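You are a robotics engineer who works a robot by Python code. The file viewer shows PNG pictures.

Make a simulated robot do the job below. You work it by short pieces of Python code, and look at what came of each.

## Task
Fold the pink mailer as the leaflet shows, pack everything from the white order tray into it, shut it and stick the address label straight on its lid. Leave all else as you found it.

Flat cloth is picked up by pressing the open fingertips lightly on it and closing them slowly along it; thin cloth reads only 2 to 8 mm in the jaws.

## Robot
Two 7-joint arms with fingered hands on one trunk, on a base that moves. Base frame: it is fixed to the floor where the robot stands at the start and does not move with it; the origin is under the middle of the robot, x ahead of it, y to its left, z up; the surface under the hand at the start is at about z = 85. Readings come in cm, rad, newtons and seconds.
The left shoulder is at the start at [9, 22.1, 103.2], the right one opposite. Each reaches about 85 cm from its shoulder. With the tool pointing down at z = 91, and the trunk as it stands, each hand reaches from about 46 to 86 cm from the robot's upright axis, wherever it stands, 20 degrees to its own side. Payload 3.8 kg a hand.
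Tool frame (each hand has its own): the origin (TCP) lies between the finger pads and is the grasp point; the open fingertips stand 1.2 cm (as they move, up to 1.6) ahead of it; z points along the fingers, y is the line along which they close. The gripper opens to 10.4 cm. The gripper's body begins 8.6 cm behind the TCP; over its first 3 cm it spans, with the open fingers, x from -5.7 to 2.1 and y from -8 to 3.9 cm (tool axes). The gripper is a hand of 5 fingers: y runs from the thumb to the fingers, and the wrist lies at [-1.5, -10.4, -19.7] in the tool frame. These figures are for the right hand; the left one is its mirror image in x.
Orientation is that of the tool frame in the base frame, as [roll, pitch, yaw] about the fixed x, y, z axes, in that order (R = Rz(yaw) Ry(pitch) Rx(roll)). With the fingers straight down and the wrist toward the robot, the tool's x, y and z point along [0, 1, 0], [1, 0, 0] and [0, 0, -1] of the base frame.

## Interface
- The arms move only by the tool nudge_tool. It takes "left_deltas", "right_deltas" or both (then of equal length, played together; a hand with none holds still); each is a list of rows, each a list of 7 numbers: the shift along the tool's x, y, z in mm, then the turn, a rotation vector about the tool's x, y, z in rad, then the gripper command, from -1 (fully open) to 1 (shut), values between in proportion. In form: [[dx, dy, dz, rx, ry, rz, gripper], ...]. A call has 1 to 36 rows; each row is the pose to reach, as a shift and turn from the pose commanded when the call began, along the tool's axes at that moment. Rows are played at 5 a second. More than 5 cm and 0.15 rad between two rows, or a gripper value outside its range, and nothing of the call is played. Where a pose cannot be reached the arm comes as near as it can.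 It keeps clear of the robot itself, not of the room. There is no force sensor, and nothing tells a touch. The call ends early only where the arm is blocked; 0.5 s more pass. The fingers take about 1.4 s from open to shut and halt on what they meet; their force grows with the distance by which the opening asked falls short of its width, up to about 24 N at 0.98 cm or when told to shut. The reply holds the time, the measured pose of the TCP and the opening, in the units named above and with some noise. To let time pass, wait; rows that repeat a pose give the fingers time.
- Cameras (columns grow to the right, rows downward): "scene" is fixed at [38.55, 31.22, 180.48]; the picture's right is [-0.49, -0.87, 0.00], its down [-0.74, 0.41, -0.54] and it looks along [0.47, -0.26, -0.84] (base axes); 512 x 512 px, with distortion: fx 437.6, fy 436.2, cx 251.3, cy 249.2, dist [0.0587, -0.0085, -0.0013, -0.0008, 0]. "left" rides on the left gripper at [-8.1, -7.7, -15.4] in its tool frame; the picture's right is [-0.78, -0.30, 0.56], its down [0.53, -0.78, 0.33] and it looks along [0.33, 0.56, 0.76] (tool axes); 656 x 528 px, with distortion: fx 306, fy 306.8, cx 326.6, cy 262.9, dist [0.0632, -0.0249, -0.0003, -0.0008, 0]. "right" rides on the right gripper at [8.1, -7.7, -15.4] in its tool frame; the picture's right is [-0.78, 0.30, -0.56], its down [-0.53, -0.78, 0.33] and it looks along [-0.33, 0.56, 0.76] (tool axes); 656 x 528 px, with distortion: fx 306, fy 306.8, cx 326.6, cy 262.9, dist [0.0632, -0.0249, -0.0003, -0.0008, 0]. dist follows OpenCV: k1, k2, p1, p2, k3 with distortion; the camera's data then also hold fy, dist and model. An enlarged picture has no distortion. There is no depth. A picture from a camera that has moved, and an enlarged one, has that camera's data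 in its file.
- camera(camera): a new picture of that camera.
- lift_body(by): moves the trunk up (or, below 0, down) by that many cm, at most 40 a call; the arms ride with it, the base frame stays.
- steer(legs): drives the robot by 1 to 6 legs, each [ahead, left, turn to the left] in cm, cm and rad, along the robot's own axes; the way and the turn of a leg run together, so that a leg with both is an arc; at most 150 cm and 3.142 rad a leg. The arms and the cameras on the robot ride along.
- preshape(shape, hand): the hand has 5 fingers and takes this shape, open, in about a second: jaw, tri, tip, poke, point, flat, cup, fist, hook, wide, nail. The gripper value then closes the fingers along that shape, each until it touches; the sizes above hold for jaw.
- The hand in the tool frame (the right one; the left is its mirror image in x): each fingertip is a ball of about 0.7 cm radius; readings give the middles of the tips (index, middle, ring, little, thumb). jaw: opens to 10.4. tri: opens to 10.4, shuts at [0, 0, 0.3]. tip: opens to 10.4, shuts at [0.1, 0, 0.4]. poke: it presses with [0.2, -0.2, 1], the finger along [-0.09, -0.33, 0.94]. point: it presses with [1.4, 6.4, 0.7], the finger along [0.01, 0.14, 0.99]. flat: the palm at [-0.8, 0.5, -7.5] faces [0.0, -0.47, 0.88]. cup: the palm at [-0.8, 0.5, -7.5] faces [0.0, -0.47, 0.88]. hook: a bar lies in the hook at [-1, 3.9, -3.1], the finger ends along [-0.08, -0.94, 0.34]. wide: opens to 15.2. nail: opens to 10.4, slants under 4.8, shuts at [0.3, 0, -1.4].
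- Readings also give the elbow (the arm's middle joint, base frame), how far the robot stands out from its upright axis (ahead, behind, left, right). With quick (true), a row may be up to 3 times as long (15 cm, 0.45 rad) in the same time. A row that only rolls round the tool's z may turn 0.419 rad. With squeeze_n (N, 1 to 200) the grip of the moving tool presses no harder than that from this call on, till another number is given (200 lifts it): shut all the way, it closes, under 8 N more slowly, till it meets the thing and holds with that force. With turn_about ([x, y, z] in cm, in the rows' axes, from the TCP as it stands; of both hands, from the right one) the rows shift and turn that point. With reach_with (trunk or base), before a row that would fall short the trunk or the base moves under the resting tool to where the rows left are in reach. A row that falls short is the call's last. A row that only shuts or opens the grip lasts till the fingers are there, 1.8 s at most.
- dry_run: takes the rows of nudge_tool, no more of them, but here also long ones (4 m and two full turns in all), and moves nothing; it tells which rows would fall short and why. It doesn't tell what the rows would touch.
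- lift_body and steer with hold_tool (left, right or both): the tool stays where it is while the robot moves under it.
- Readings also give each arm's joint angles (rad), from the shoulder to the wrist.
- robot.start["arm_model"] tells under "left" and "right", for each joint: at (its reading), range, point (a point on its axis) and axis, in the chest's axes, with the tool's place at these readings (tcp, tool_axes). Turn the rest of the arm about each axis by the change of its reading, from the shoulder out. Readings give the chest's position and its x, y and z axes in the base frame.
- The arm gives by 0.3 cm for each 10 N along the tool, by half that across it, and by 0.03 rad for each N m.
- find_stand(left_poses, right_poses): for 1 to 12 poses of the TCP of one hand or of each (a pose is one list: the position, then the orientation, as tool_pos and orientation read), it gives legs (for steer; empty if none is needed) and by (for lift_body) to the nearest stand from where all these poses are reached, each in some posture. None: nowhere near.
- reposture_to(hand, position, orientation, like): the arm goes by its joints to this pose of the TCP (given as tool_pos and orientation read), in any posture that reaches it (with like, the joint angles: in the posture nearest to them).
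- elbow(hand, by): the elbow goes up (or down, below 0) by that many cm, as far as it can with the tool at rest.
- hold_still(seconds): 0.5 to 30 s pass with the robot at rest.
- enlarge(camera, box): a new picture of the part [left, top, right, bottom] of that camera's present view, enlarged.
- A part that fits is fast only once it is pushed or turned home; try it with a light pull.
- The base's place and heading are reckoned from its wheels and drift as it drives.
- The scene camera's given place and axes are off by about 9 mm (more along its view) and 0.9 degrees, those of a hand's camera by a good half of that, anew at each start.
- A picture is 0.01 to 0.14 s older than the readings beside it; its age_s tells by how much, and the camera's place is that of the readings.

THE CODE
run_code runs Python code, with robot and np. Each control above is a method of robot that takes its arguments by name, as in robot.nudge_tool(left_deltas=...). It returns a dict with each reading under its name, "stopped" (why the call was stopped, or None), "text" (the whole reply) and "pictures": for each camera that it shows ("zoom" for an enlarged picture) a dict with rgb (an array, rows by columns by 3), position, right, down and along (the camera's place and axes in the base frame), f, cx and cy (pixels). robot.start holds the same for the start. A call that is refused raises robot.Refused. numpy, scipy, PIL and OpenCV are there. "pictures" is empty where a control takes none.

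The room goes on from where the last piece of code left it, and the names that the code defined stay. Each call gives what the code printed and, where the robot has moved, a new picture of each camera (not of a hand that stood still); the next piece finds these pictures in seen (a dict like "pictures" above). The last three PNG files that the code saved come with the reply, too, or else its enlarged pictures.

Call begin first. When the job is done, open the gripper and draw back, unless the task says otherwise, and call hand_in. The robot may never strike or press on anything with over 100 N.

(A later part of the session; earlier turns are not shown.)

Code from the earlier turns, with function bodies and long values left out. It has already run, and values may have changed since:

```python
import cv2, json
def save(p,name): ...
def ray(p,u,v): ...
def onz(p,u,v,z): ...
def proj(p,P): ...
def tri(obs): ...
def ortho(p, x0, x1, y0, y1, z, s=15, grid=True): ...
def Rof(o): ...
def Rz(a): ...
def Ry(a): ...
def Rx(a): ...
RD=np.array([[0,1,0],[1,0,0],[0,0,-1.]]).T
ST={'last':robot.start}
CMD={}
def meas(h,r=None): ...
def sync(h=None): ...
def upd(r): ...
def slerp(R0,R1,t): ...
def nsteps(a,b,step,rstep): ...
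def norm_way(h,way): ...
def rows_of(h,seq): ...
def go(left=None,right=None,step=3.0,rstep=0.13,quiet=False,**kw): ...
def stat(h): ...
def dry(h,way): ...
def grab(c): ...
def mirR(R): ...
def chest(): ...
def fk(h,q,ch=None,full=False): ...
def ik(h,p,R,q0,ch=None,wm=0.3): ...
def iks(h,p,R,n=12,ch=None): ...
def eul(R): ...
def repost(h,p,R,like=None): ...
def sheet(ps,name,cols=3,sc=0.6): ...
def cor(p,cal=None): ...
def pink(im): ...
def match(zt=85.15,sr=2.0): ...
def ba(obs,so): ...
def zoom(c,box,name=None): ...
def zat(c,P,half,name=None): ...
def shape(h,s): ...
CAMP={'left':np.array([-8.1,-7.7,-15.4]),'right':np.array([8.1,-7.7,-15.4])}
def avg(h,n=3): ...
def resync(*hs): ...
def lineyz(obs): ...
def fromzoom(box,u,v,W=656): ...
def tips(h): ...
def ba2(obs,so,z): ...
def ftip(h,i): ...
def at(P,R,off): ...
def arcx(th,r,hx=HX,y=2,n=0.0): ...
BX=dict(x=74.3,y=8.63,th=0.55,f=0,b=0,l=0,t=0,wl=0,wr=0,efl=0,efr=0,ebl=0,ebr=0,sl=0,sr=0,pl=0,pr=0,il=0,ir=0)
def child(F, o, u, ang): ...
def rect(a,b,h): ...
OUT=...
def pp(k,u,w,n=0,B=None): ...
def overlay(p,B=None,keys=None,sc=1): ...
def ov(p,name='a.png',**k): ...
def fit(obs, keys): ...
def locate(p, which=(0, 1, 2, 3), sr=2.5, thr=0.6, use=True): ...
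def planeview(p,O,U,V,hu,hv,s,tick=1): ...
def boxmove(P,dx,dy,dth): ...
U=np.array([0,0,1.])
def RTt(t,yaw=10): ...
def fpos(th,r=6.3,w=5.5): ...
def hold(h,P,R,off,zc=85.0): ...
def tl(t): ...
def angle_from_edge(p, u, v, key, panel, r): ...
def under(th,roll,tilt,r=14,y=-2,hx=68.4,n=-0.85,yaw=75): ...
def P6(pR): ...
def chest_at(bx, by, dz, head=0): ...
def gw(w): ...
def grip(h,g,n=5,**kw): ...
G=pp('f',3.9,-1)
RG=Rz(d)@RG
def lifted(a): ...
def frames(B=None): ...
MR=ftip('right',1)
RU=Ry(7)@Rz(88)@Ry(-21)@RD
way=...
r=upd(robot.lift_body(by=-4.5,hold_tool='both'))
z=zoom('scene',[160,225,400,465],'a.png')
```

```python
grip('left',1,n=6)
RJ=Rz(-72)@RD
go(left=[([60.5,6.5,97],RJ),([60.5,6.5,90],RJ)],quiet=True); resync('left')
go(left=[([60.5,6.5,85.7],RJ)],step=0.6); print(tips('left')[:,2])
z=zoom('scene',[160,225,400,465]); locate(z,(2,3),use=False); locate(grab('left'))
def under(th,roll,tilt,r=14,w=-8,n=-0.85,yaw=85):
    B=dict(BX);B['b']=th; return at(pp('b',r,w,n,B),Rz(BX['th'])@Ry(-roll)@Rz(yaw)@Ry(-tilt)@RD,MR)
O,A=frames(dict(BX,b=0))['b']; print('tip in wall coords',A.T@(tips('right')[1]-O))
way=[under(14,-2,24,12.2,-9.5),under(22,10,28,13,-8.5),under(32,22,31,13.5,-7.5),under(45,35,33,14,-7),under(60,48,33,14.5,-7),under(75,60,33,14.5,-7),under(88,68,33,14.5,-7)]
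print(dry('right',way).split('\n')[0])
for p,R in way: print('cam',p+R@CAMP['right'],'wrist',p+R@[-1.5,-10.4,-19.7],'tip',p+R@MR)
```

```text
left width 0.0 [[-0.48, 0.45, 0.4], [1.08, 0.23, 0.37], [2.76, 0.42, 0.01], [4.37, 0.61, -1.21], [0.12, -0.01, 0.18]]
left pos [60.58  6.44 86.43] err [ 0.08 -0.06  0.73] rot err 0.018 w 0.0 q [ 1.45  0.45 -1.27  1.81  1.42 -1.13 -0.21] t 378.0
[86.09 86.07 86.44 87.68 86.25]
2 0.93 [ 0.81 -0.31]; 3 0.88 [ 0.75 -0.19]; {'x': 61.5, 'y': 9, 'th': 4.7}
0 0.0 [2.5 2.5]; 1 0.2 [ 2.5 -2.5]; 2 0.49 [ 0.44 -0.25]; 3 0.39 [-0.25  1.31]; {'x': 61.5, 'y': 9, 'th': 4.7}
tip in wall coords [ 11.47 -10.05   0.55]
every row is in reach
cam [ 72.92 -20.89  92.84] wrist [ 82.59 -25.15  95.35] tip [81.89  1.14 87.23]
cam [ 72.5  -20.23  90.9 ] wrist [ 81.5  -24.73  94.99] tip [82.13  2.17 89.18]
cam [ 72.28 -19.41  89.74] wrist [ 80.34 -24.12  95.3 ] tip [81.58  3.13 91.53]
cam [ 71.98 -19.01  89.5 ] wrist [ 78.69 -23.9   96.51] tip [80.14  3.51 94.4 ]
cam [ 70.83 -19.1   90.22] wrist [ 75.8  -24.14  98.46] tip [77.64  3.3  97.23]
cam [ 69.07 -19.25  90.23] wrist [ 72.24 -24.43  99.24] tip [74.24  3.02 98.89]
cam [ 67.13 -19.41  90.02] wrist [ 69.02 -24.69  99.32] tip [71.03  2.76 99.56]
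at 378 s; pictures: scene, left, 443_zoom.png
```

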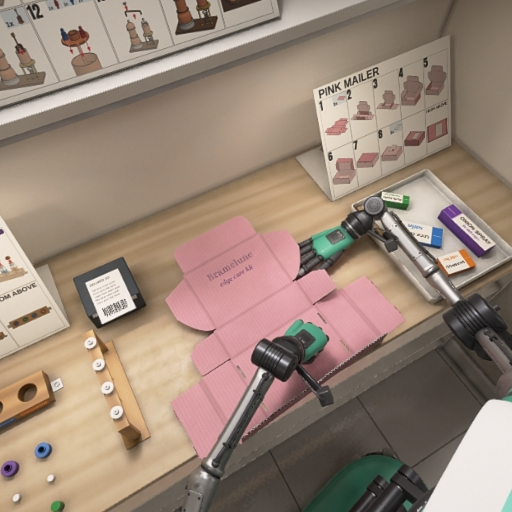

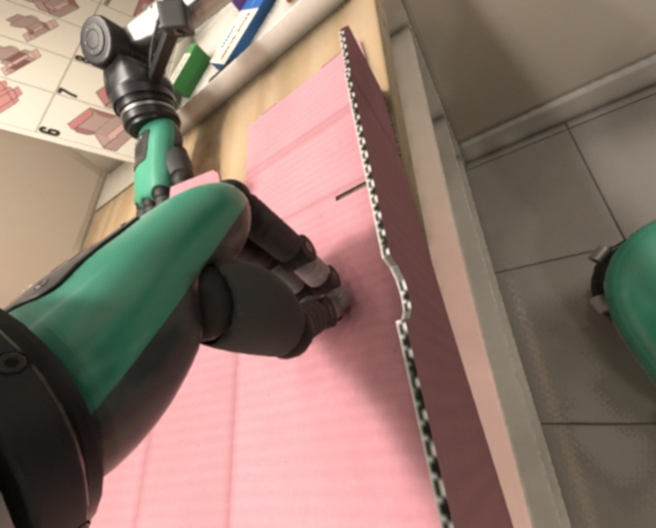

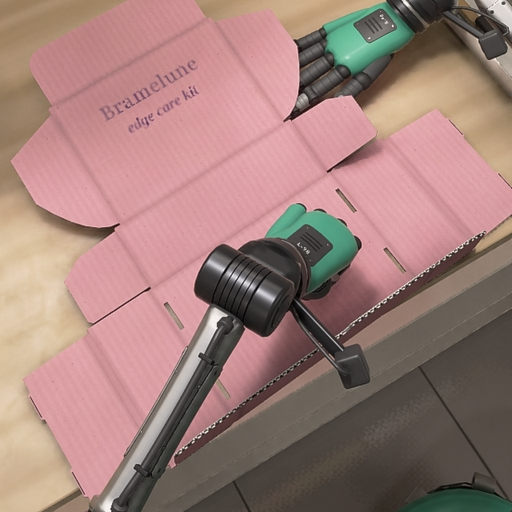

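```python
BX.update(x=62.15,y=8.7,th=5.4)
way=[under(14,-2,24,12.0,-9.5),under(22,10,28,13,-8.5),under(32,22,31,13.5,-7.5),under(45,35,33,14,-7),under(60,48,33,14.5,-7),under(75,60,33,14.5,-7),under(88,68,33,14.5,-7)]
go(right=way[:5],step=1.0,rstep=0.07); stat('left'); print(ST['last']['right_fingertips'])
BX.update(b=52,l=15); z=zoom('scene',[150,170,430,450]); ov(z,sc=1.4)
```

```text
right pos [83.18 -3.99 91.13] err [-0.01  0.08 -0.21] rot err 0.006 w 9.56 q [ 0.78  0.55 -0.02  1.35  1.78 -1.32 -1.99] t 382.3
left pos [60.36  6.51 86.57] err [-0.14  0.01  0.87] rot err 0.015 w 0.0 q [ 1.44  0.45 -1.27  1.8   1.43 -1.13 -0.22] t 382.3
[[1.06, 9.79, -2.77], [-1.07, 10.65, -1.98], [-3.2, 9.71, -2.48], [-5.47, 7.56, -3.48], [4.18, 5.66, -4.69]]
at 382 s; pictures: scene, right, a.png
```

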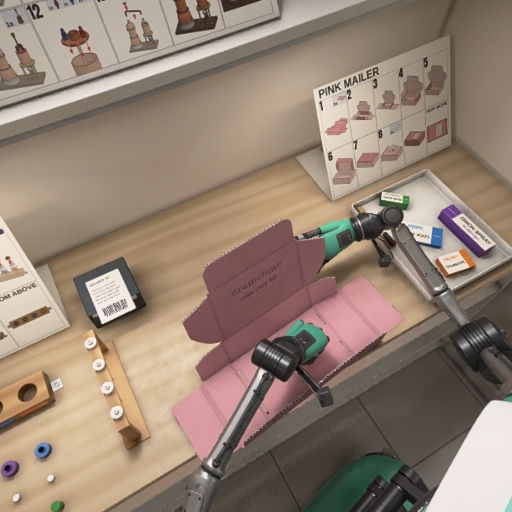

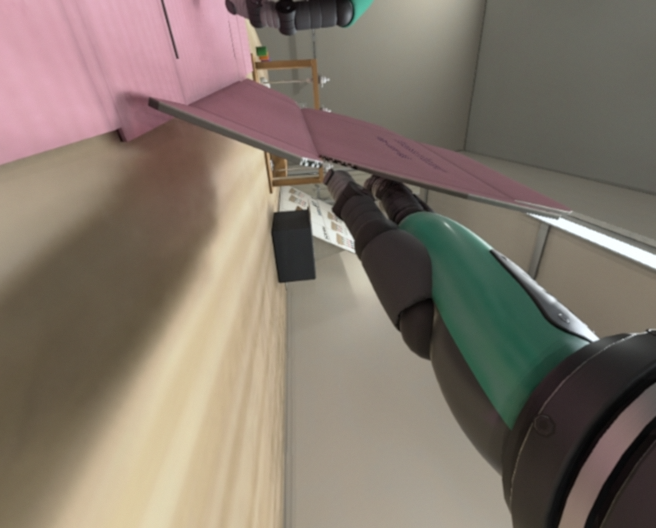

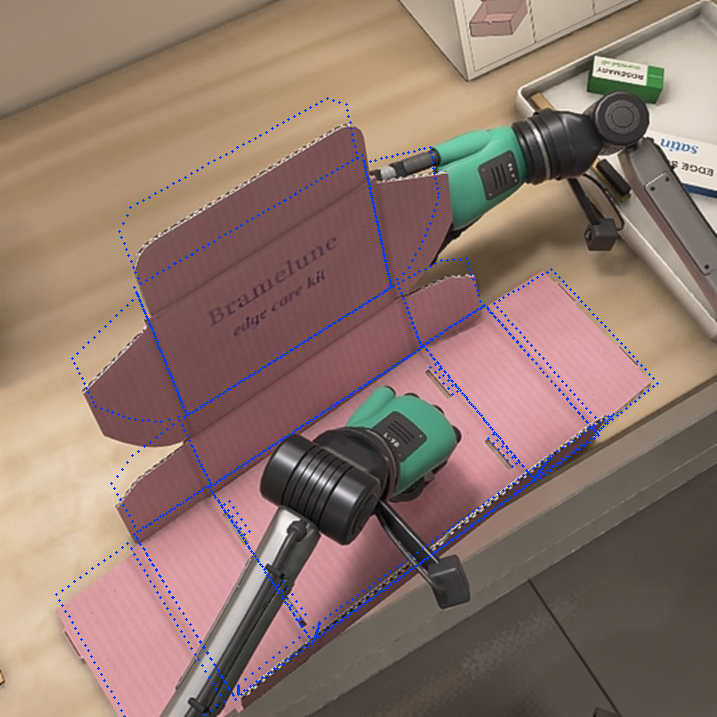

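```python
way=[under(75,60,33,14.5,-7),under(88,68,33,14.5,-7),under(96,72,33,14.5,-7)]
go(right=way,step=1.0,rstep=0.07); stat('left')
a=grab('right')
go(right=[under(80,60,33,14.5,-7),under(60,48,33,14.5,-7),under(42,32,30,14.5,-7)],step=1.5,rstep=0.1)
BX.update(b=58,l=0); z=zoom('scene',[150,170,430,450]); locate(z,(2,3),use=False); sheet([a,overlay(z)],'a.png',2,1)
```

```text
right pos [76.78 -4.8  95.85] err [ 0.18 -0.11 -0.06] rot err 0.013 w 0.0 q [ 0.46  0.53  0.2   1.78  1.85 -1.23 -2.25] t 384.9
left pos [60.32  6.49 86.62] err [-0.18 -0.01  0.92] rot err 0.015 w 0.0 q [ 1.44  0.45 -1.27  1.8   1.43 -1.13 -0.22] t 384.9
right pos [84.4  -4.3  87.64] err [-0.14 -0.01 -0.07] rot err 0.008 w 0.0 q [ 0.91  0.56 -0.14  1.16  1.73 -1.37 -1.79] t 388.1
2 0.94 [-0.06  0.25]; 3 0.92 [-0.06  0.44]; {'x': 62.15, 'y': 8.7, 'th': 5.4}
at 388 s; pictures: scene, right, a.png
```

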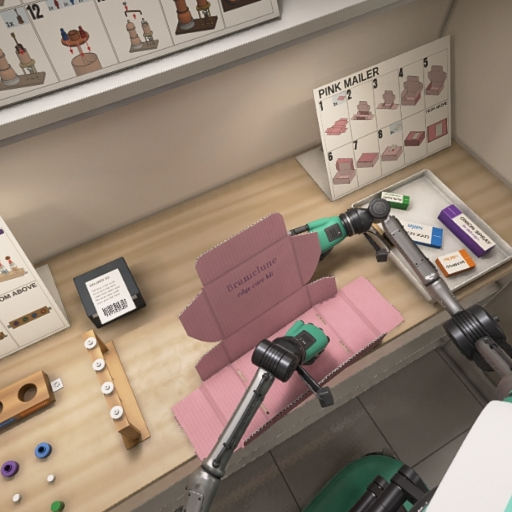

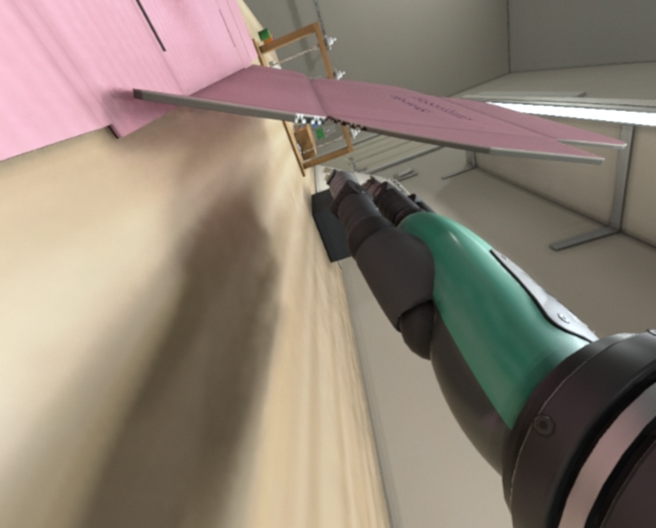

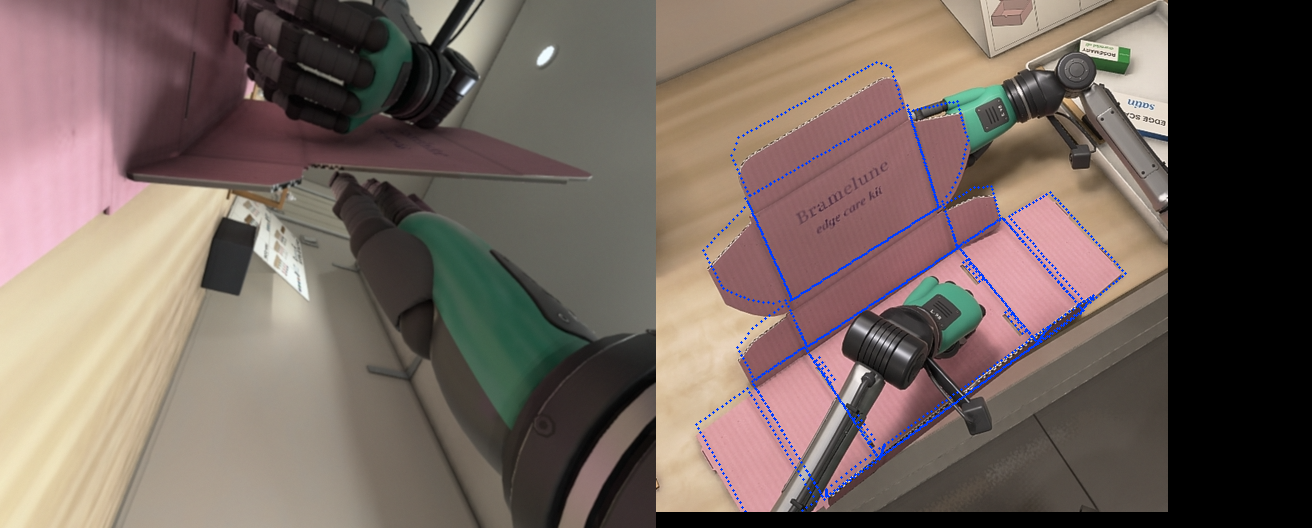

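```python
BX.update(x=62.1,y=9.0,th=5.4,b=64,l=-3)
go(left=[([60.5,6.5,89],RJ),([58,10,99],RJ),([60,31,99],Rz(-35)@RD)],right=[under(42,32,30,14.5,-22),at([80,-14,101],Rz(85)@Ry(-20)@RD,MR)],quiet=True)
shape('right','point'); IP=ftip('right',0)
z=zoom('scene',[150,170,430,450]); locate(z,(1,2,3)); 
HP=pp('il',2.2,-3.0); print(HP)
RJ2=Rz(-35)@RD
go(left=[([HP[0],HP[1],89],RJ2)],quiet=True); resync('left','right'); go(left=[([HP[0],HP[1],85.55],RJ2)],step=0.7)
z=zoom('scene',[150,170,430,450]); ov(z,sc=1.3)
def lidb(th): return 0 if th<60 else 0.42*min(th-64,28+0.19*(th-28))+4*(-np.cos(np.radians(th)))
def push(th,u,w,yaw,tilt,n=-0.8):
    B=dict(BX);B['b']=th;B['l']=lidb(th); return at(pp('l',u,w,n,B),Rz(BX['th']+yaw)@Ry(-tilt)@RD,IP)
wayB=[push(56,6.5,-20,85,38),push(56,6.5,-7,88,40),push(70,6.5,-6,92,38),push(80,6.5,-5,97,35),push(90,6.2,-4,102,30),push(100,6,-3.5,105,25),push(110,5.5,-3,105,20),push(120,5,-3,105,15),push(130,4.5,-3,105,10),push(138,4.2,-3,105,6)]
print(dry('right',wayB).split('\n')[0])
for p,R in wayB: print('cam',p+R@CAMP['right'],'wrist',p+R@[-1.5,-10.4,-19.7],'tip',p+R@IP)
```

```text
right point 0.0 [[1.46, 6.72, -0.18], [-1.08, -0.73, -5.42], [-2.49, -0.89, -6.11], [-3.66, -0.97, -5.94], [1.85, 3.31, -2.65]] None
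1 0.97 [-0.56  0.12]; 2 0.93 [-0.06 -0.06]; 3 0.93 [-0.06  0.19]; {'x': 61.78, 'y': 9.02, 'th': 6.7}
[62.17 31.44 85.1 ]
left pos [62.14 31.45 86.39] err [-0.03  0.01  0.84] rot err 0.013 w 0.0 q [ 1.31  1.08 -1.1   1.99  1.37 -1.04  0.02] t 398.1
every row is in reach
cam [ 73.98 -29.9   99.18] wrist [ 83.72 -34.38 100.91] tip [80.   -8.97 96.07]
cam [ 73.57 -17.37  98.46] wrist [ 83.54 -21.4  100.02] tip [78.48  3.94 96.07]
cam [ 71.94 -16.92 100.94] wrist [ 82.15 -20.19 102.67] tip [75.37  4.58 97.82]
cam [ 70.85 -16.29 102.88] wrist [ 81.29 -18.56 104.86] tip [72.44  5.24 98.69]
cam [ 69.6  -15.27 104.58] wrist [ 80.13 -16.44 106.95] tip [69.44  5.89 98.61]
cam [ 67.68 -14.51 105.71] wrist [ 78.17 -14.92 108.47] tip [66.64  6.07 98.01]
cam [ 65.13 -13.58 106.05] wrist [ 75.53 -13.75 109.16] tip [64.37  6.3  96.68]
cam [ 63.17 -12.94 106.13] wrist [ 73.47 -12.85 109.58] tip [62.73  6.11 95.16]
cam [ 61.53 -12.14 105.94] wrist [ 71.71 -11.75 109.71] tip [61.47  5.96 93.46]
cam [ 60.36 -11.39 105.68] wrist [ 70.44 -10.75 109.68] tip [60.64  5.87 92.06]
at 398 s; pictures: scene, right, left, a.png
```

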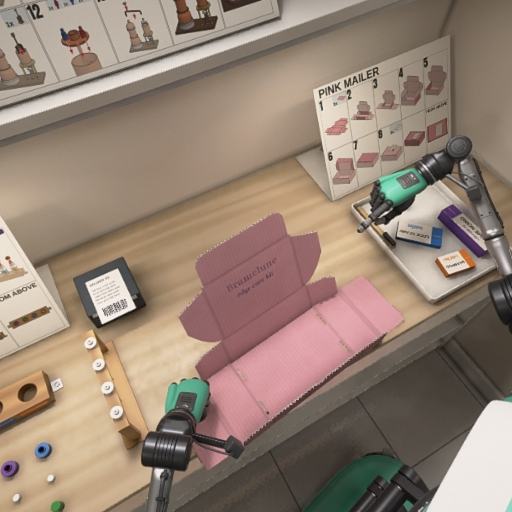

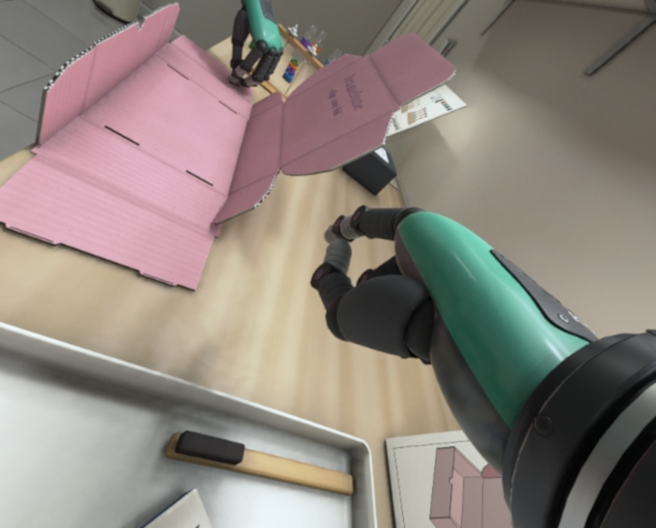

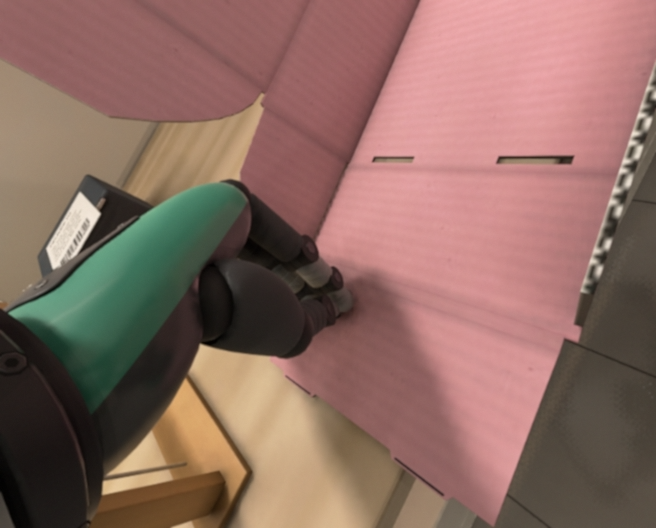

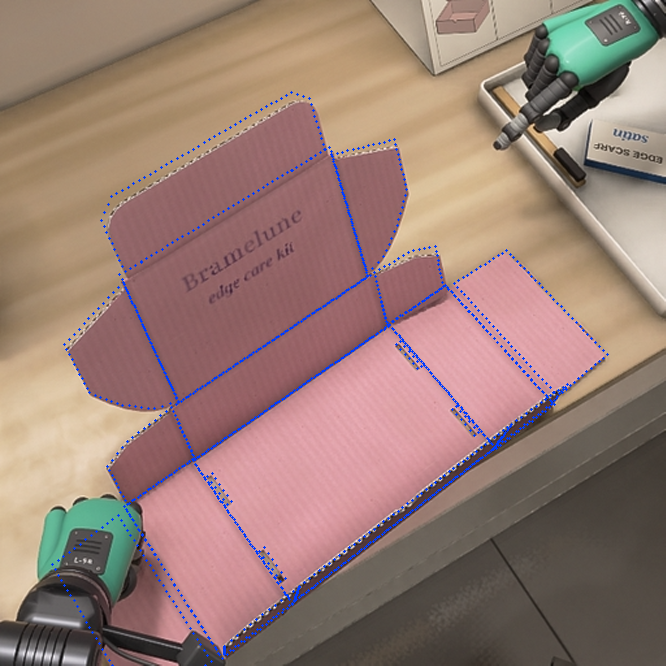

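```python
HP2=pp('il',4.3,-3.2)
go(left=[([HP[0],HP[1],87.5],RJ2),([HP2[0],HP2[1],87.5],RJ2),([HP2[0],HP2[1],85.5],RJ2)],step=0.8)
go(right=wayB[:2],step=2)
go(right=wayB[2:7],step=0.9,rstep=0.06); print(ST['last']['right_fingertips'][0]); stat('left')
BX.update(b=110,l=lidb(110)); pl=grab('left'); ov(pl)
```

```text
left pos [62.06 33.69 86.4 ] err [-0.06  0.14  0.9 ] rot err 0.012 w 0.0 q [ 1.32  1.13 -1.11  1.96  1.43 -1.02 -0.05] t 400.4
right pos [80.33 -1.42 91.75] err [-0.02 -0.46  0.14] rot err 0.004 w 0.0 q [ 1.11  0.49 -0.21  0.94  1.83 -1.62 -1.33] t 404.0
right pos [68.06  0.73 94.36] err [ 0.03 -0.3   0.15] rot err 0.007 w 0.0 q [ 1.01  0.6  -0.32  1.53  1.81 -1.77 -1.02] t 407.9
[1.3, 6.26, 0.0]
left pos [62.13 33.83 86.32] err [0.01 0.28 0.82] rot err 0.015 w 0.0 q [ 1.32  1.13 -1.11  1.97  1.43 -1.02 -0.05] t 407.9
at 408 s; pictures: scene, right, left, a.png
```

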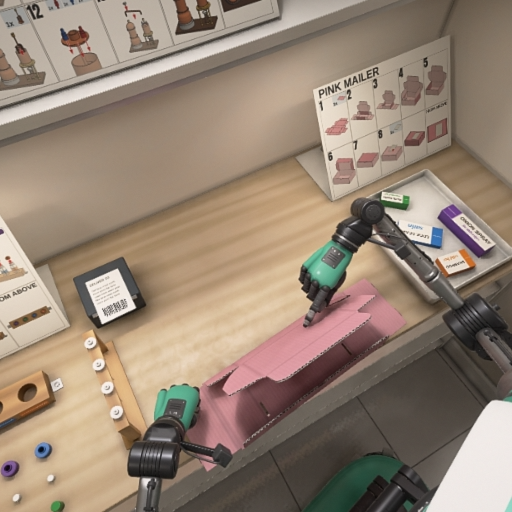

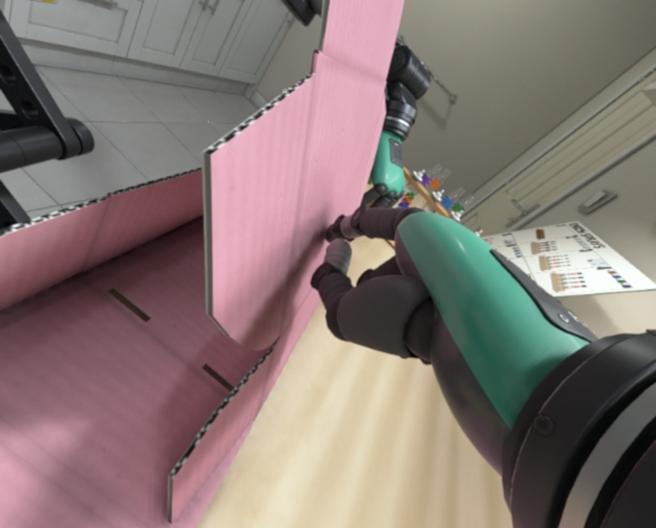

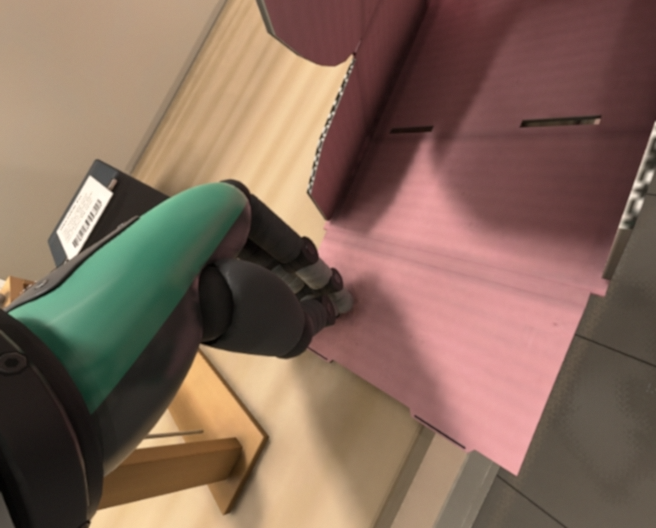

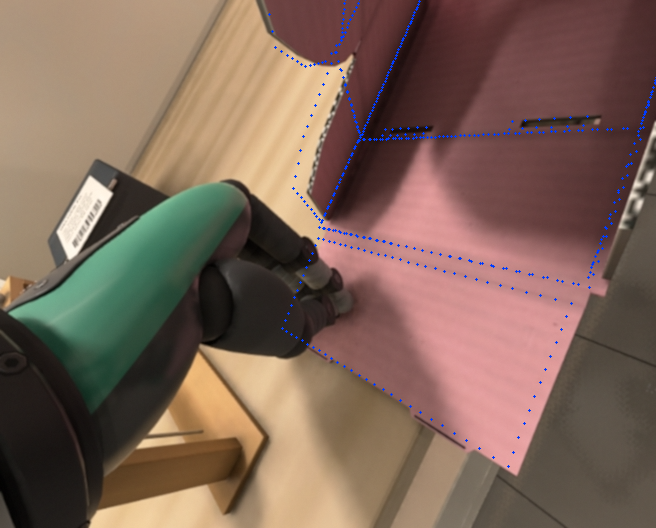

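```python
go(right=wayB[7:9],step=0.7,rstep=0.05)
BX.update(b=132,l=lidb(130)); pl=grab('left'); pr=grab('right'); sheet([overlay(pl),overlay(pr)],'a.png',2,1)
```

```text
right pos [65.04  0.28 92.24] err [-0.23 -0.1   0.13] rot err 0.011 w 9.61 q [ 0.96  0.66 -0.36  1.71  1.72 -1.77 -0.95] t 409.5
at 410 s; pictures: scene, right, a.png
```

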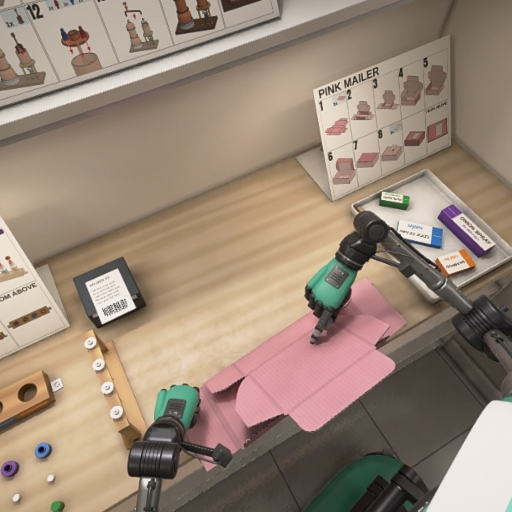

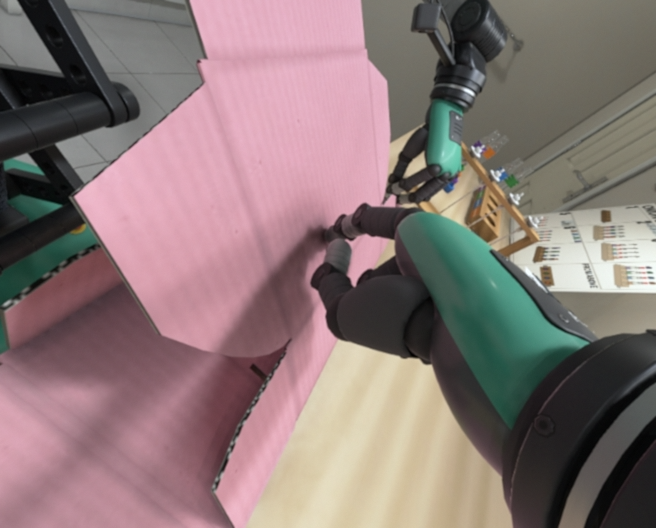

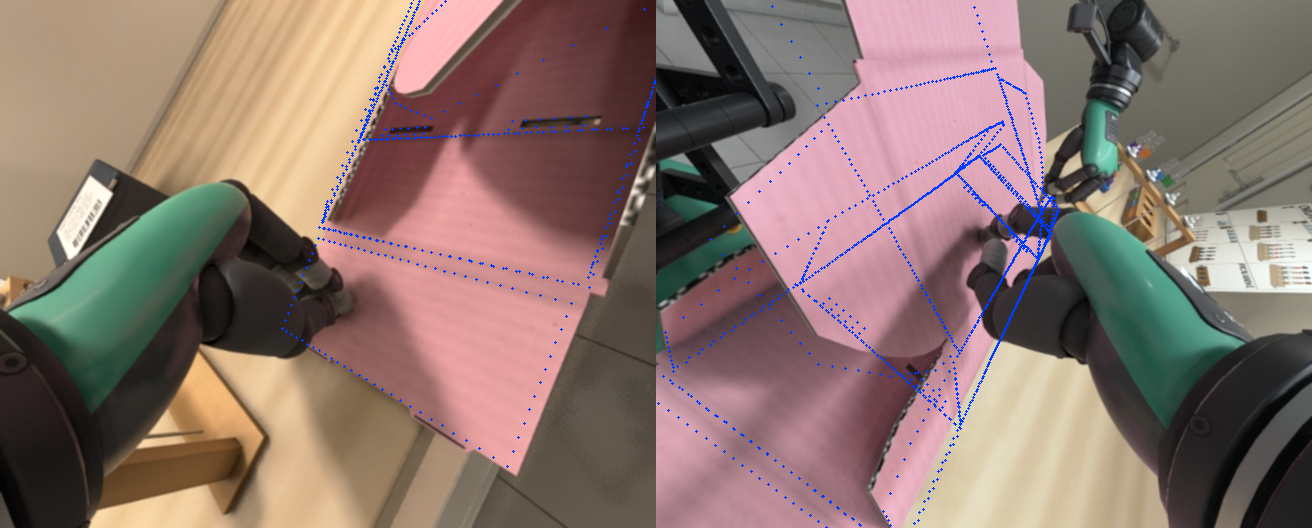

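```python
go(right=[wayB[i] for i in (7,6,5,4,3,2)],step=1.5,rstep=0.1)
BX.update(b=88,l=0); pl=grab('left'); z=zoom('scene',[150,190,430,470]); locate(z,(0,1,2,3),use=False); locate(pl,(0,1),use=False); sheet([overlay(pl),overlay(z)],'a.png',2,1)
```

```text
right pos [77.55 -0.62 93.76] err [-0.05 -0.29  0.21] rot err 0.007 w 9.61 q [ 1.08  0.51 -0.2   1.09  1.84 -1.66 -1.24] t 412.3
0 0.91 [-0.31  0.06]; 1 0.7 [-0.75 -0.06]; 2 0.93 [-0.69  0.06]; 3 0.7 [-1.25 -0.06]; {'x': 61.78, 'y': 9.02, 'th': 6.7}
0 0.88 [-0.44 -0.06]; 1 0.78 [-0.62 -0.12]; {'x': 61.78, 'y': 9.02, 'th': 6.7}
at 412 s; pictures: scene, right, a.png
```

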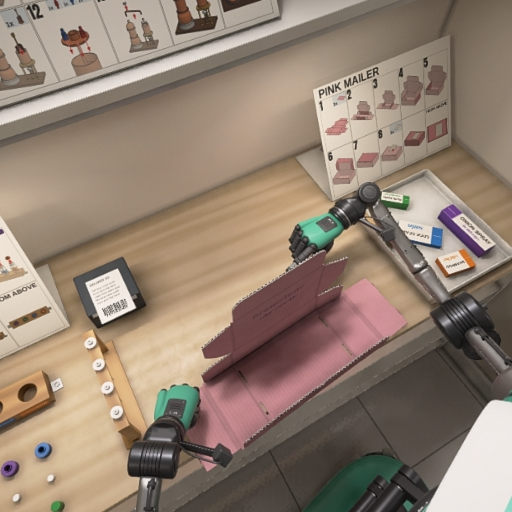

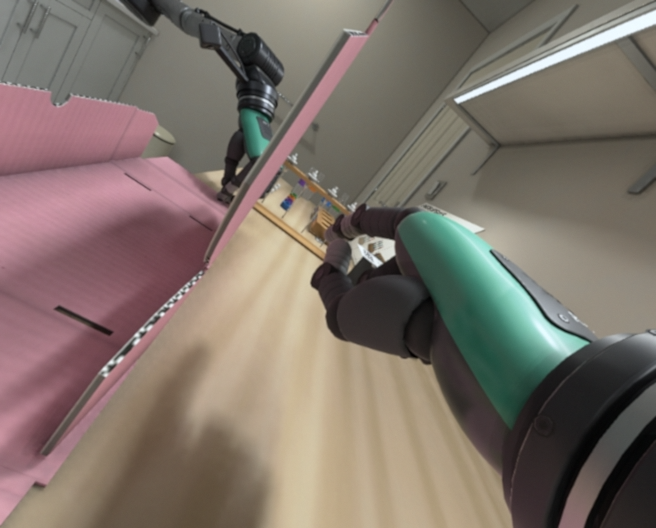

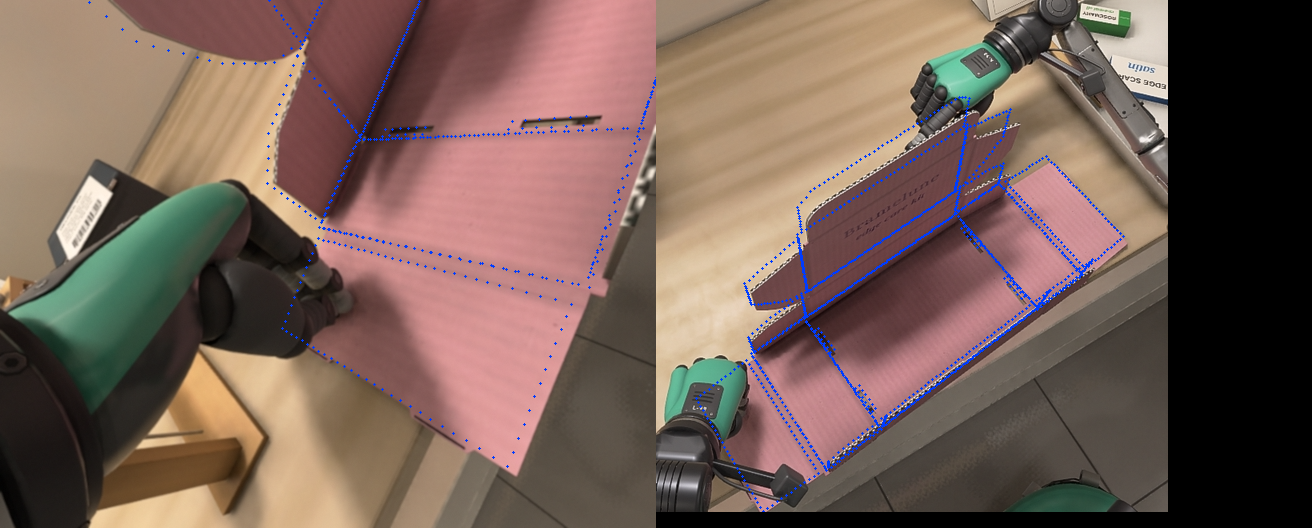

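```python
go(left=[([HP2[0],HP2[1],92],RJ2),([56,30,102],Rz(-30)@RD)],right=[push(70,6.5,-24,88,38),([62,-20,103],Rz(45)@RD)],quiet=True)
from matplotlib.path import Path as MPath
```

```text
Traceback (most recent call last):
  File "code54", line 3, in <module>
    from matplotlib.path import Path as MPath
ModuleNotFoundError: No module named 'matplotlib'
at 416 s; pictures: scene, right, left
```

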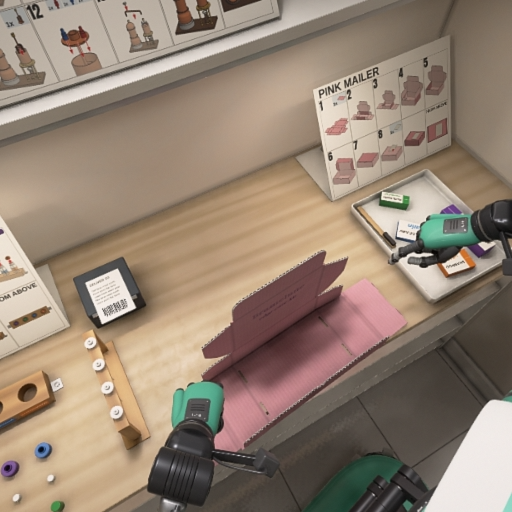

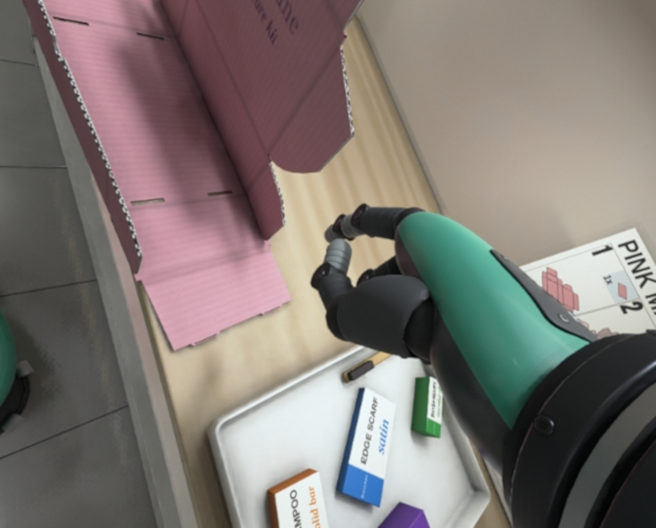

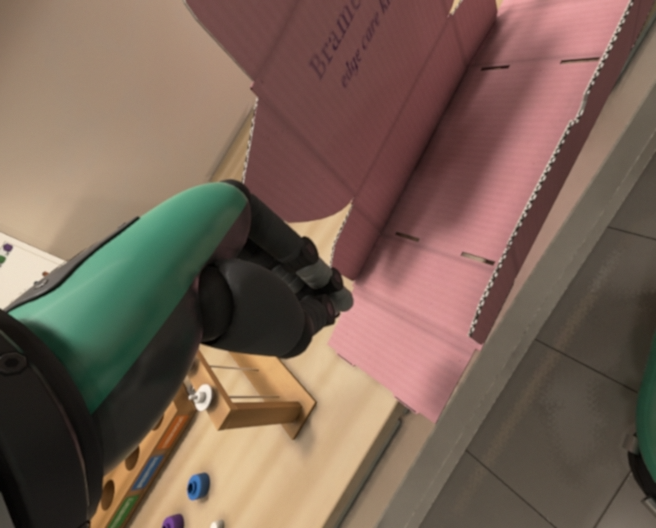

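```python
def chain(pts,rs,n=2):
    out=[]
    for i in range(len(pts)-1):
        for t in np.arange(n)/n: out.append((np.array(pts[i])*(1-t)+np.array(pts[i+1])*t,rs[i]*(1-t)+rs[i+1]*t))
    return out+[(np.array(pts[-1],float),rs[-1])]
def handmodel(h,sh,w=0):
    S={}
    mcp=[(0.7,2.9,-8.2),(-1.1,3.1,-8.4),(-2.9,2.8,-8.6),(-4.6,2.2,-8.8)]; xs=[0.6,-1.1,-2.75,-4.25]; fr=[1.0,0.85,0.75,0.7]
    curl=lambda i:[mcp[i],(xs[i],3.05,-3.6-0.35*i),(xs[i],0.2,-3.6-0.4*i),(xs[i],-0.8,-5.3-0.3*i)]
    f=w/10.4
    def jawf(i):
        dz=(0,0,-0.3,-1.7)[i]; return [mcp[i],(xs[i],3.2+(1.3 if i==0 else 2.9)*f,-3.7+dz-(0.7*f if i else 0)),(xs[i],2.2+(3 if i==0 else 4)*f,-1.1+dz-(0.6*f if i else 0)),(xs[i],0.7+5.2*f,0.35+dz)]
    th0=(1.0,-3,-9)
    if sh=='jaw': F=[jawf(i) for i in range(4)]; T=[th0,(0.8,-3-1.8*f,-5.2),(0.3,-2.2-3.7*f,-2),(0,-0.8-5.1*f,0.25)]
    if sh=='tip': F=[jawf(0)]+[curl(i) for i in (1,2,3)]; T=[th0,(0.8,-3-1.8*f,-5.2),(0.3,-2.2-3.7*f,-2),(0,-0.8-5.1*f,0.25)]
    if sh=='point': F=[[mcp[0],(1.0,5.2,-3.8),(1.25,6.1,-1.3),(1.4,6.45,-0.1)]]+[curl(i) for i in (1,2,3)]; T=[(1.3,-2.7,-9.3),(1.8,-2.1,-5.1),(1.9,0.8,-2.9),(1.85,3.25,-2.65)]
    if sh=='poke': F=[[mcp[0],(0.4,1.6,-3.6),(0.3,0.8,-1.1),(0.2,0.5,0.4)]]+[curl(i) for i in (1,2,3)]; T=[th0,(1,-4.6,-5.5),(1,-2.4,-2.9),(1.04,0,-3.95)]
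    if sh=='nail': F=[[mcp[0],(0.3,5.3,-4.1),(0.15,4.3,-2),(0.1,2.8,-1.4)]]+[curl(i) for i in (1,2,3)]; T=[th0,(0.7,-4.6,-5.5),(0.3,-5.2,-2.1),(0.15,-2.9,-1.5)]
    if sh=='flat':
        tp=[(1.1,9.5,-2.3),(-1.1,10.2,-1.5),(-3.2,9.2,-1.8),(-5.5,6.9,-3)]; F=[[mcp[i],tuple(0.5*np.add(mcp[i],tp[i])),tuple(0.2*np.array(mcp[i])+0.8*np.array(tp[i])),tp[i]] for i in range(4)]; T=[(1.5,-2.7,-9.5),(2.8,1,-7.7),(3.6,3.6,-6),(4.3,5.5,-4.7)]
    for i,nm in enumerate(('index','middle','ring','little')): S[nm]=chain(F[i],fr)
    S['thumb']=chain(T,[1.5,1.15,0.85,0.72])
    S['palm']=[(np.array((x,y,z),float),1.5) for x in (0.4,-1.8,-4) for y,z in ((1,-9.5),(-1.5,-11),(-4,-12.3))]
    S['wrist']=[(np.array((-1.5,-7,-15.)),3.3),(np.array((-1.5,-10.4,-19.7)),5)]
    S['cam']=[(np.array((8.1,-7.7,-15.4)),2.6),(np.array((4,-9,-17.)),1.5)]
    if h=='left': S={k:[(p*[-1,1,1],r) for p,r in v] for k,v in S.items()}
    return S
def pdist(Q,k,F):
    O,A=F[k]; L=(Q-O)@A; pl=np.array(OUT[k],np.float32).reshape(-1,1,2)
    d=np.array([min(0,cv2.pointPolygonTest(pl,(float(a),float(b)),True)) for a,b in L[:,:2]])
    return np.hypot(d,L[:,2])-0.09
OBST={'rack':((61.5,42,85),(86,47.5,100)),'disp':((86,32.5,85),(102,44.5,92.5)),'tray':((57,-52,85),(90.5,-25,88)),'table':((55.4,-70,78),(115,90,85)),'leaflet':((93,-62,85),(110,-22,114))}
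def clear(h,sh,p,R,B=None,w=0,other=None,thr=0.5,skip=()):
    F=frames(B); out=[]
    for nm,v in handmodel(h,sh,w).items():
        Q=np.array([a for a,r in v])@R.T+p; rr=np.array([r for a,r in v])
        for k in OUT:
            if (nm,k) in skip or k in skip: continue
            d=(pdist(Q,k,F)-rr).min()
            if d<thr: out.append('%s-%s %.1f'%(nm,k,d))
        for k,(lo,hi) in OBST.items():
            d=(np.linalg.norm(np.maximum(0,np.maximum(np.array(lo)-Q,Q-np.array(hi))),axis=1)-rr).min()
            if d<(thr if k=='table' else 1.5) and k not in skip: out.append('%s-%s %.1f'%(nm,k.upper(),d))
        if other:
            for n2,v2 in handmodel(other[0],other[1],other[4] if len(other)>4 else 0).items():
                Q2=np.array([a for a,r in v2])@other[3].T+other[2]; r2=np.array([r for a,r in v2])
                d=(np.linalg.norm(Q[:,None]-Q2[None],axis=2)-rr[:,None]-r2[None]).min()
                if d<1.5: out.append('%s-OTHER%s %.1f'%(nm,n2,d))
    return out
resync('left','right')
BX.update(x=61.2,th=5.7)
z=zoom('scene',[170,220,420,470]); locate(z,(0,2)); pl=grab('left'); pr=grab('right'); locate(pl,(0,1),use=False); locate(pr,(2,3),use=False)
sheet([overlay(pl),overlay(pr)],'a.png',2,1); ov(z,'b.png',sc=1.5)
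```

```text
0 0.93 [ 0.06 -0.06]; 2 0.96 [ 0.06 -0.06]; {'x': 61.27, 'y': 8.97, 'th': 5.7}
0 0.85 [ 0.31 -0.06]; 1 0.82 [-0.5  -0.06]; {'x': 61.27, 'y': 8.97, 'th': 5.7}
2 0.9 [0.12 0.  ]; 3 0.78 [-0.44  0.  ]; {'x': 61.27, 'y': 8.97, 'th': 5.7}
at 418 s; pictures: scene, a.png, b.png
```

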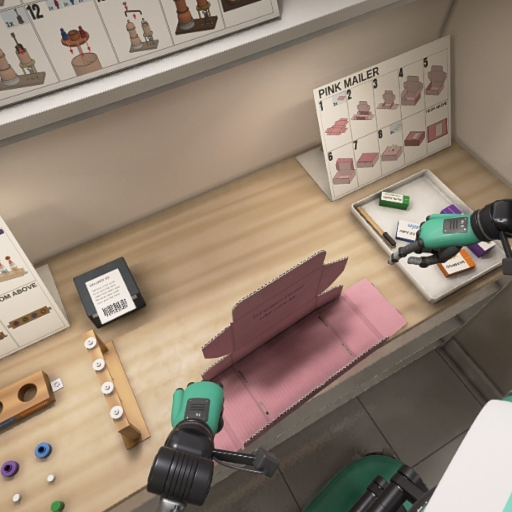

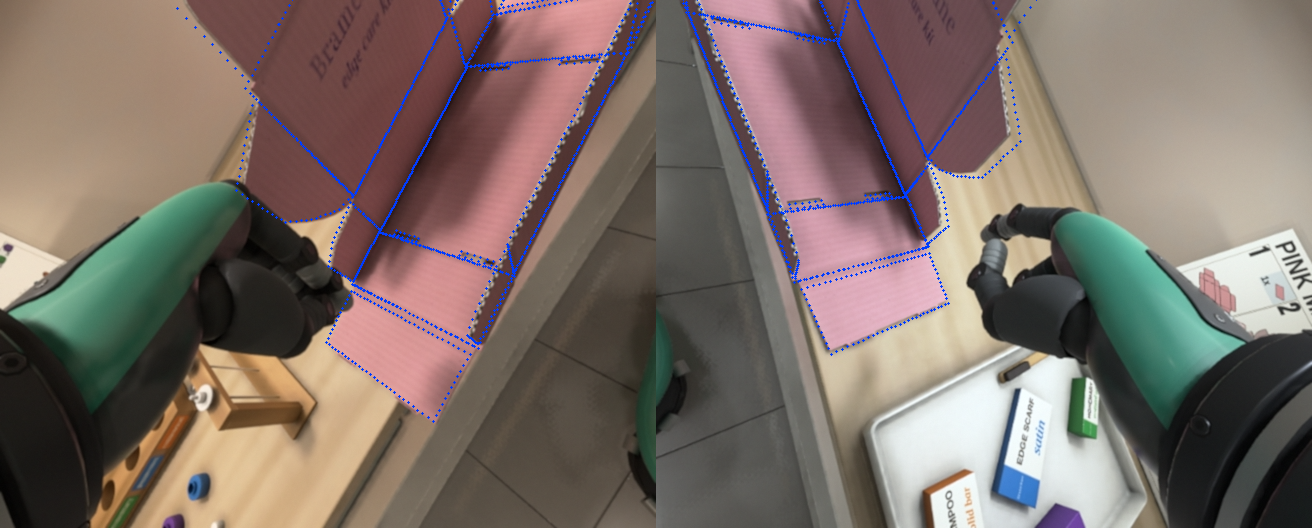

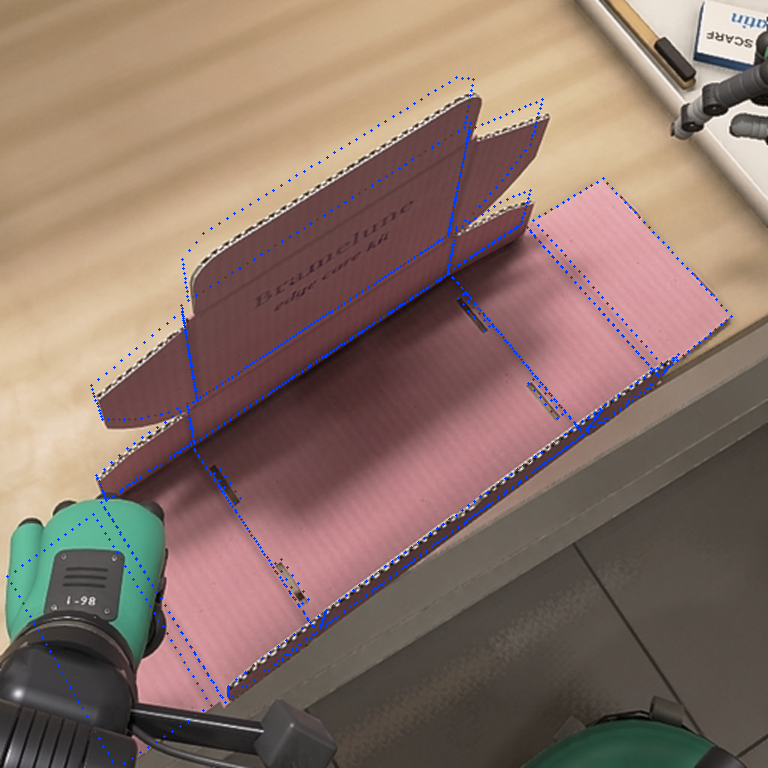

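```python
BX.update(b=91,f=86.5,l=1)
def goto_base(x,y,hd):
    a,b,c=ST['last']['robot x, y, heading']; d=Rz(-np.degrees(c))[:2,:2]@np.array([x-a,y-b])
    legs=[[float(d[0]),float(d[1]),0]]
    if abs(hd-c)>0.02: legs.append([0,0,float(hd-c)])
    r=upd(robot.steer(legs=legs)); print(r['robot x, y, heading'],r['stopped'])
r=upd(robot.lift_body(by=9)); print(r['stopped']); sync()
goto_base(4,8,0); resync('left','right')
go(left=[([52,28,103],Rz(-25)@RD)],right=[([52,-12,103],Rz(25)@RD)],quiet=True)
shape('left','point'); resync('left','right'); IPL=ftip('left',0); IPR=ftip('right',0)
pl=grab('left'); pr=grab('right'); locate(pl,(0,1),use=False); locate(pr,(2,3),use=False)
sheet([overlay(pl),overlay(pr)],'a.png',2,1); print(ST['last']['chest position'])
```

```text
None
[3.62, 8.4, -0.007] None
left point 0.0 [[-1.36, 6.04, 0.19], [1.0, -0.64, -5.63], [2.56, -1.09, -5.69], [3.77, -1.0, -6.09], [-1.85, 3.32, -2.68]] None
0 0.78 [ 0.12 -0.06]; 1 0.77 [-0.38 -0.12]; {'x': 61.27, 'y': 8.97, 'th': 5.7}
2 0.59 [0.06 0.  ]; 3 0.8 [-0.44 -0.06]; {'x': 61.27, 'y': 8.97, 'th': 5.7}
[3.81, 8.27, 118.73]
at 429 s; pictures: scene, right, left, a.png
```

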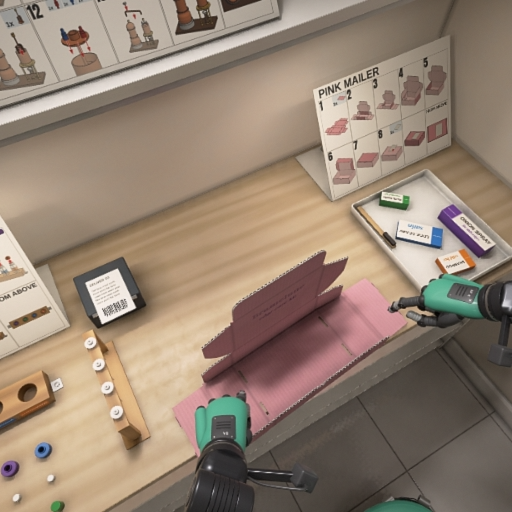

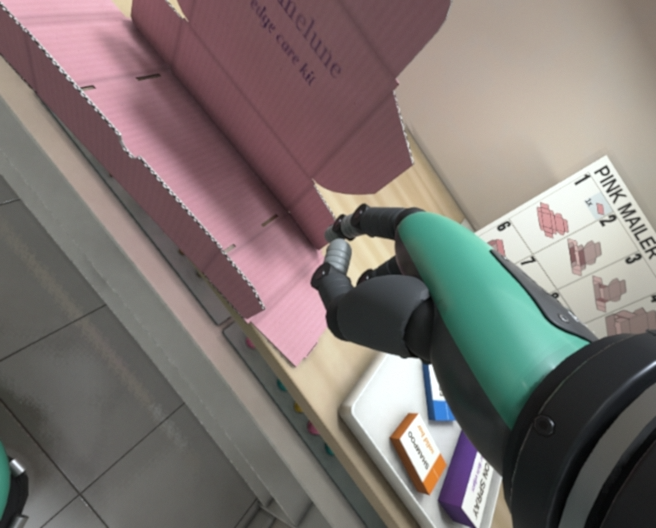

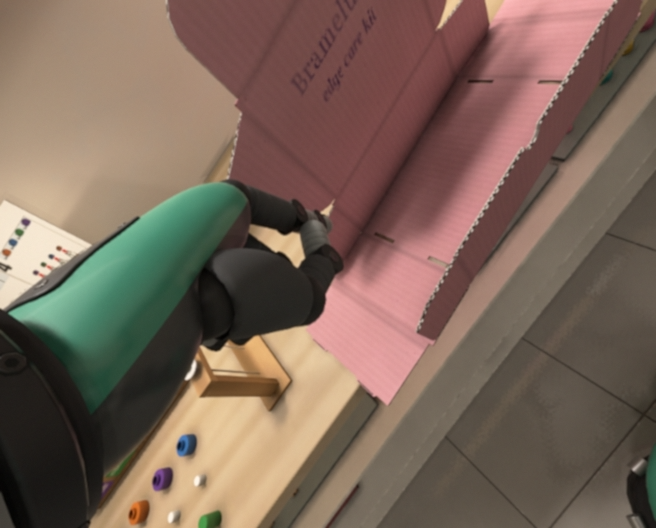

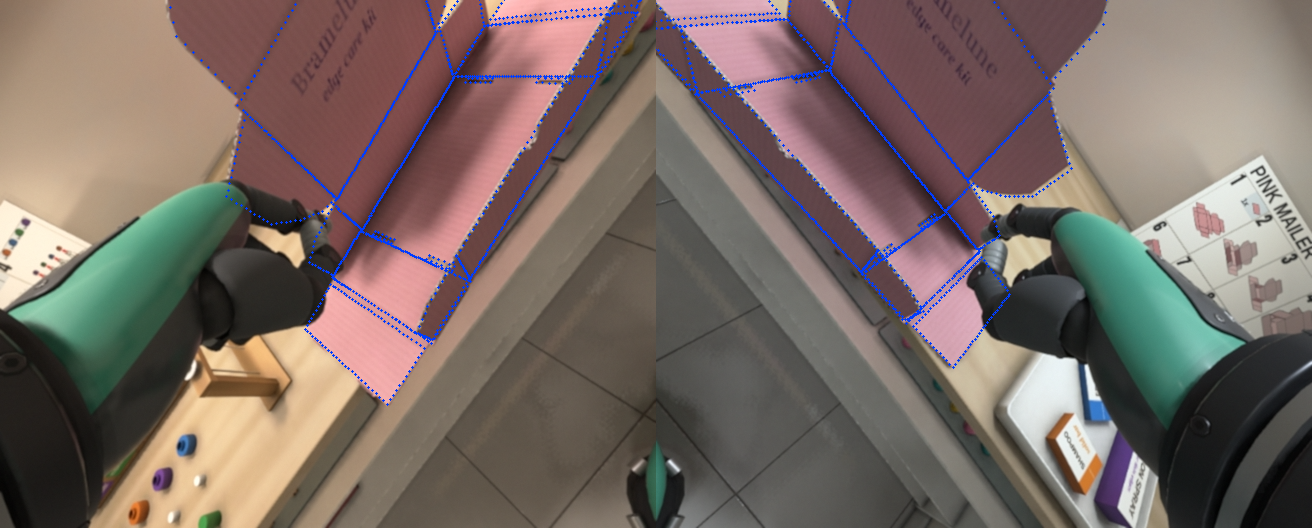

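```python
def RP(yaw,tilt=0): return Rz(yaw)@Ry(-tilt)@RD
def show_clear(h,sh,way,Bs=None,other=None,w=0,skip=(),thr=0.5):
    for i,(p,R) in enumerate([x[:2] for x in way]):
        c=clear(h,sh,np.array(p,float),R,Bs[i] if Bs else None,w,other,thr,skip)
        if c: print(' ',i,c)
    t=dry(h,way[:36]).split('\n')[0]
    if 'every row' not in t: print(t)
wl=[at([50.5,18,98],RP(-20,-5),IPL),at([50.5,18,90.2],RP(-20,-5),IPL),at([51.4,18,90.2],RP(-20,-5),IPL)]
wr=[at([56,-0.5,98],RP(70,-10),IPR),at([56,-0.5,90.4],RP(70,-10),IPR),at([53.15,-0.5,90.4],RP(70,-10),IPR)]
show_clear('left','point',wl); show_clear('right','point',wr,other=('left','point',*wl[2]))
go(left=wl[:1],right=wr[:1],quiet=True); resync('left','right')
go(left=wl[1:],right=wr[1:2],step=1.2,quiet=True); go(right=wr[2:],step=0.4)
go(left=[wl[1],wl[0]],right=[at([54,-0.5,90.4],RP(70,-10),IPR),at([54,-0.5,96],RP(70,-10),IPR),([52,-14,100],RP(35))],step=2,quiet=True)
BX.update(x=60.25,th=0.5)
z=zoom('scene',[170,220,420,470]); locate(z,(0,2),sr=2); ov(z,sc=1.5)
```

```text
2 ['index-f -0.3']
  1 ['thumb-f 0.4']
  2 ['index-f -0.0']
right pos [52.6  -6.91 91.73] err [ 0.23 -0.04  0.21] rot err 0.004 w 0.0 q [ 0.89  0.72 -0.7   1.76  1.27 -1.51 -0.5 ] t 437.1
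0 0.95 [ 0.62 -0.56]; 2 0.9 [ 0.69 -0.56]; {'x': 60.91, 'y': 8.42, 'th': 0.66}
at 440 s; pictures: scene, right, left, a.png
```

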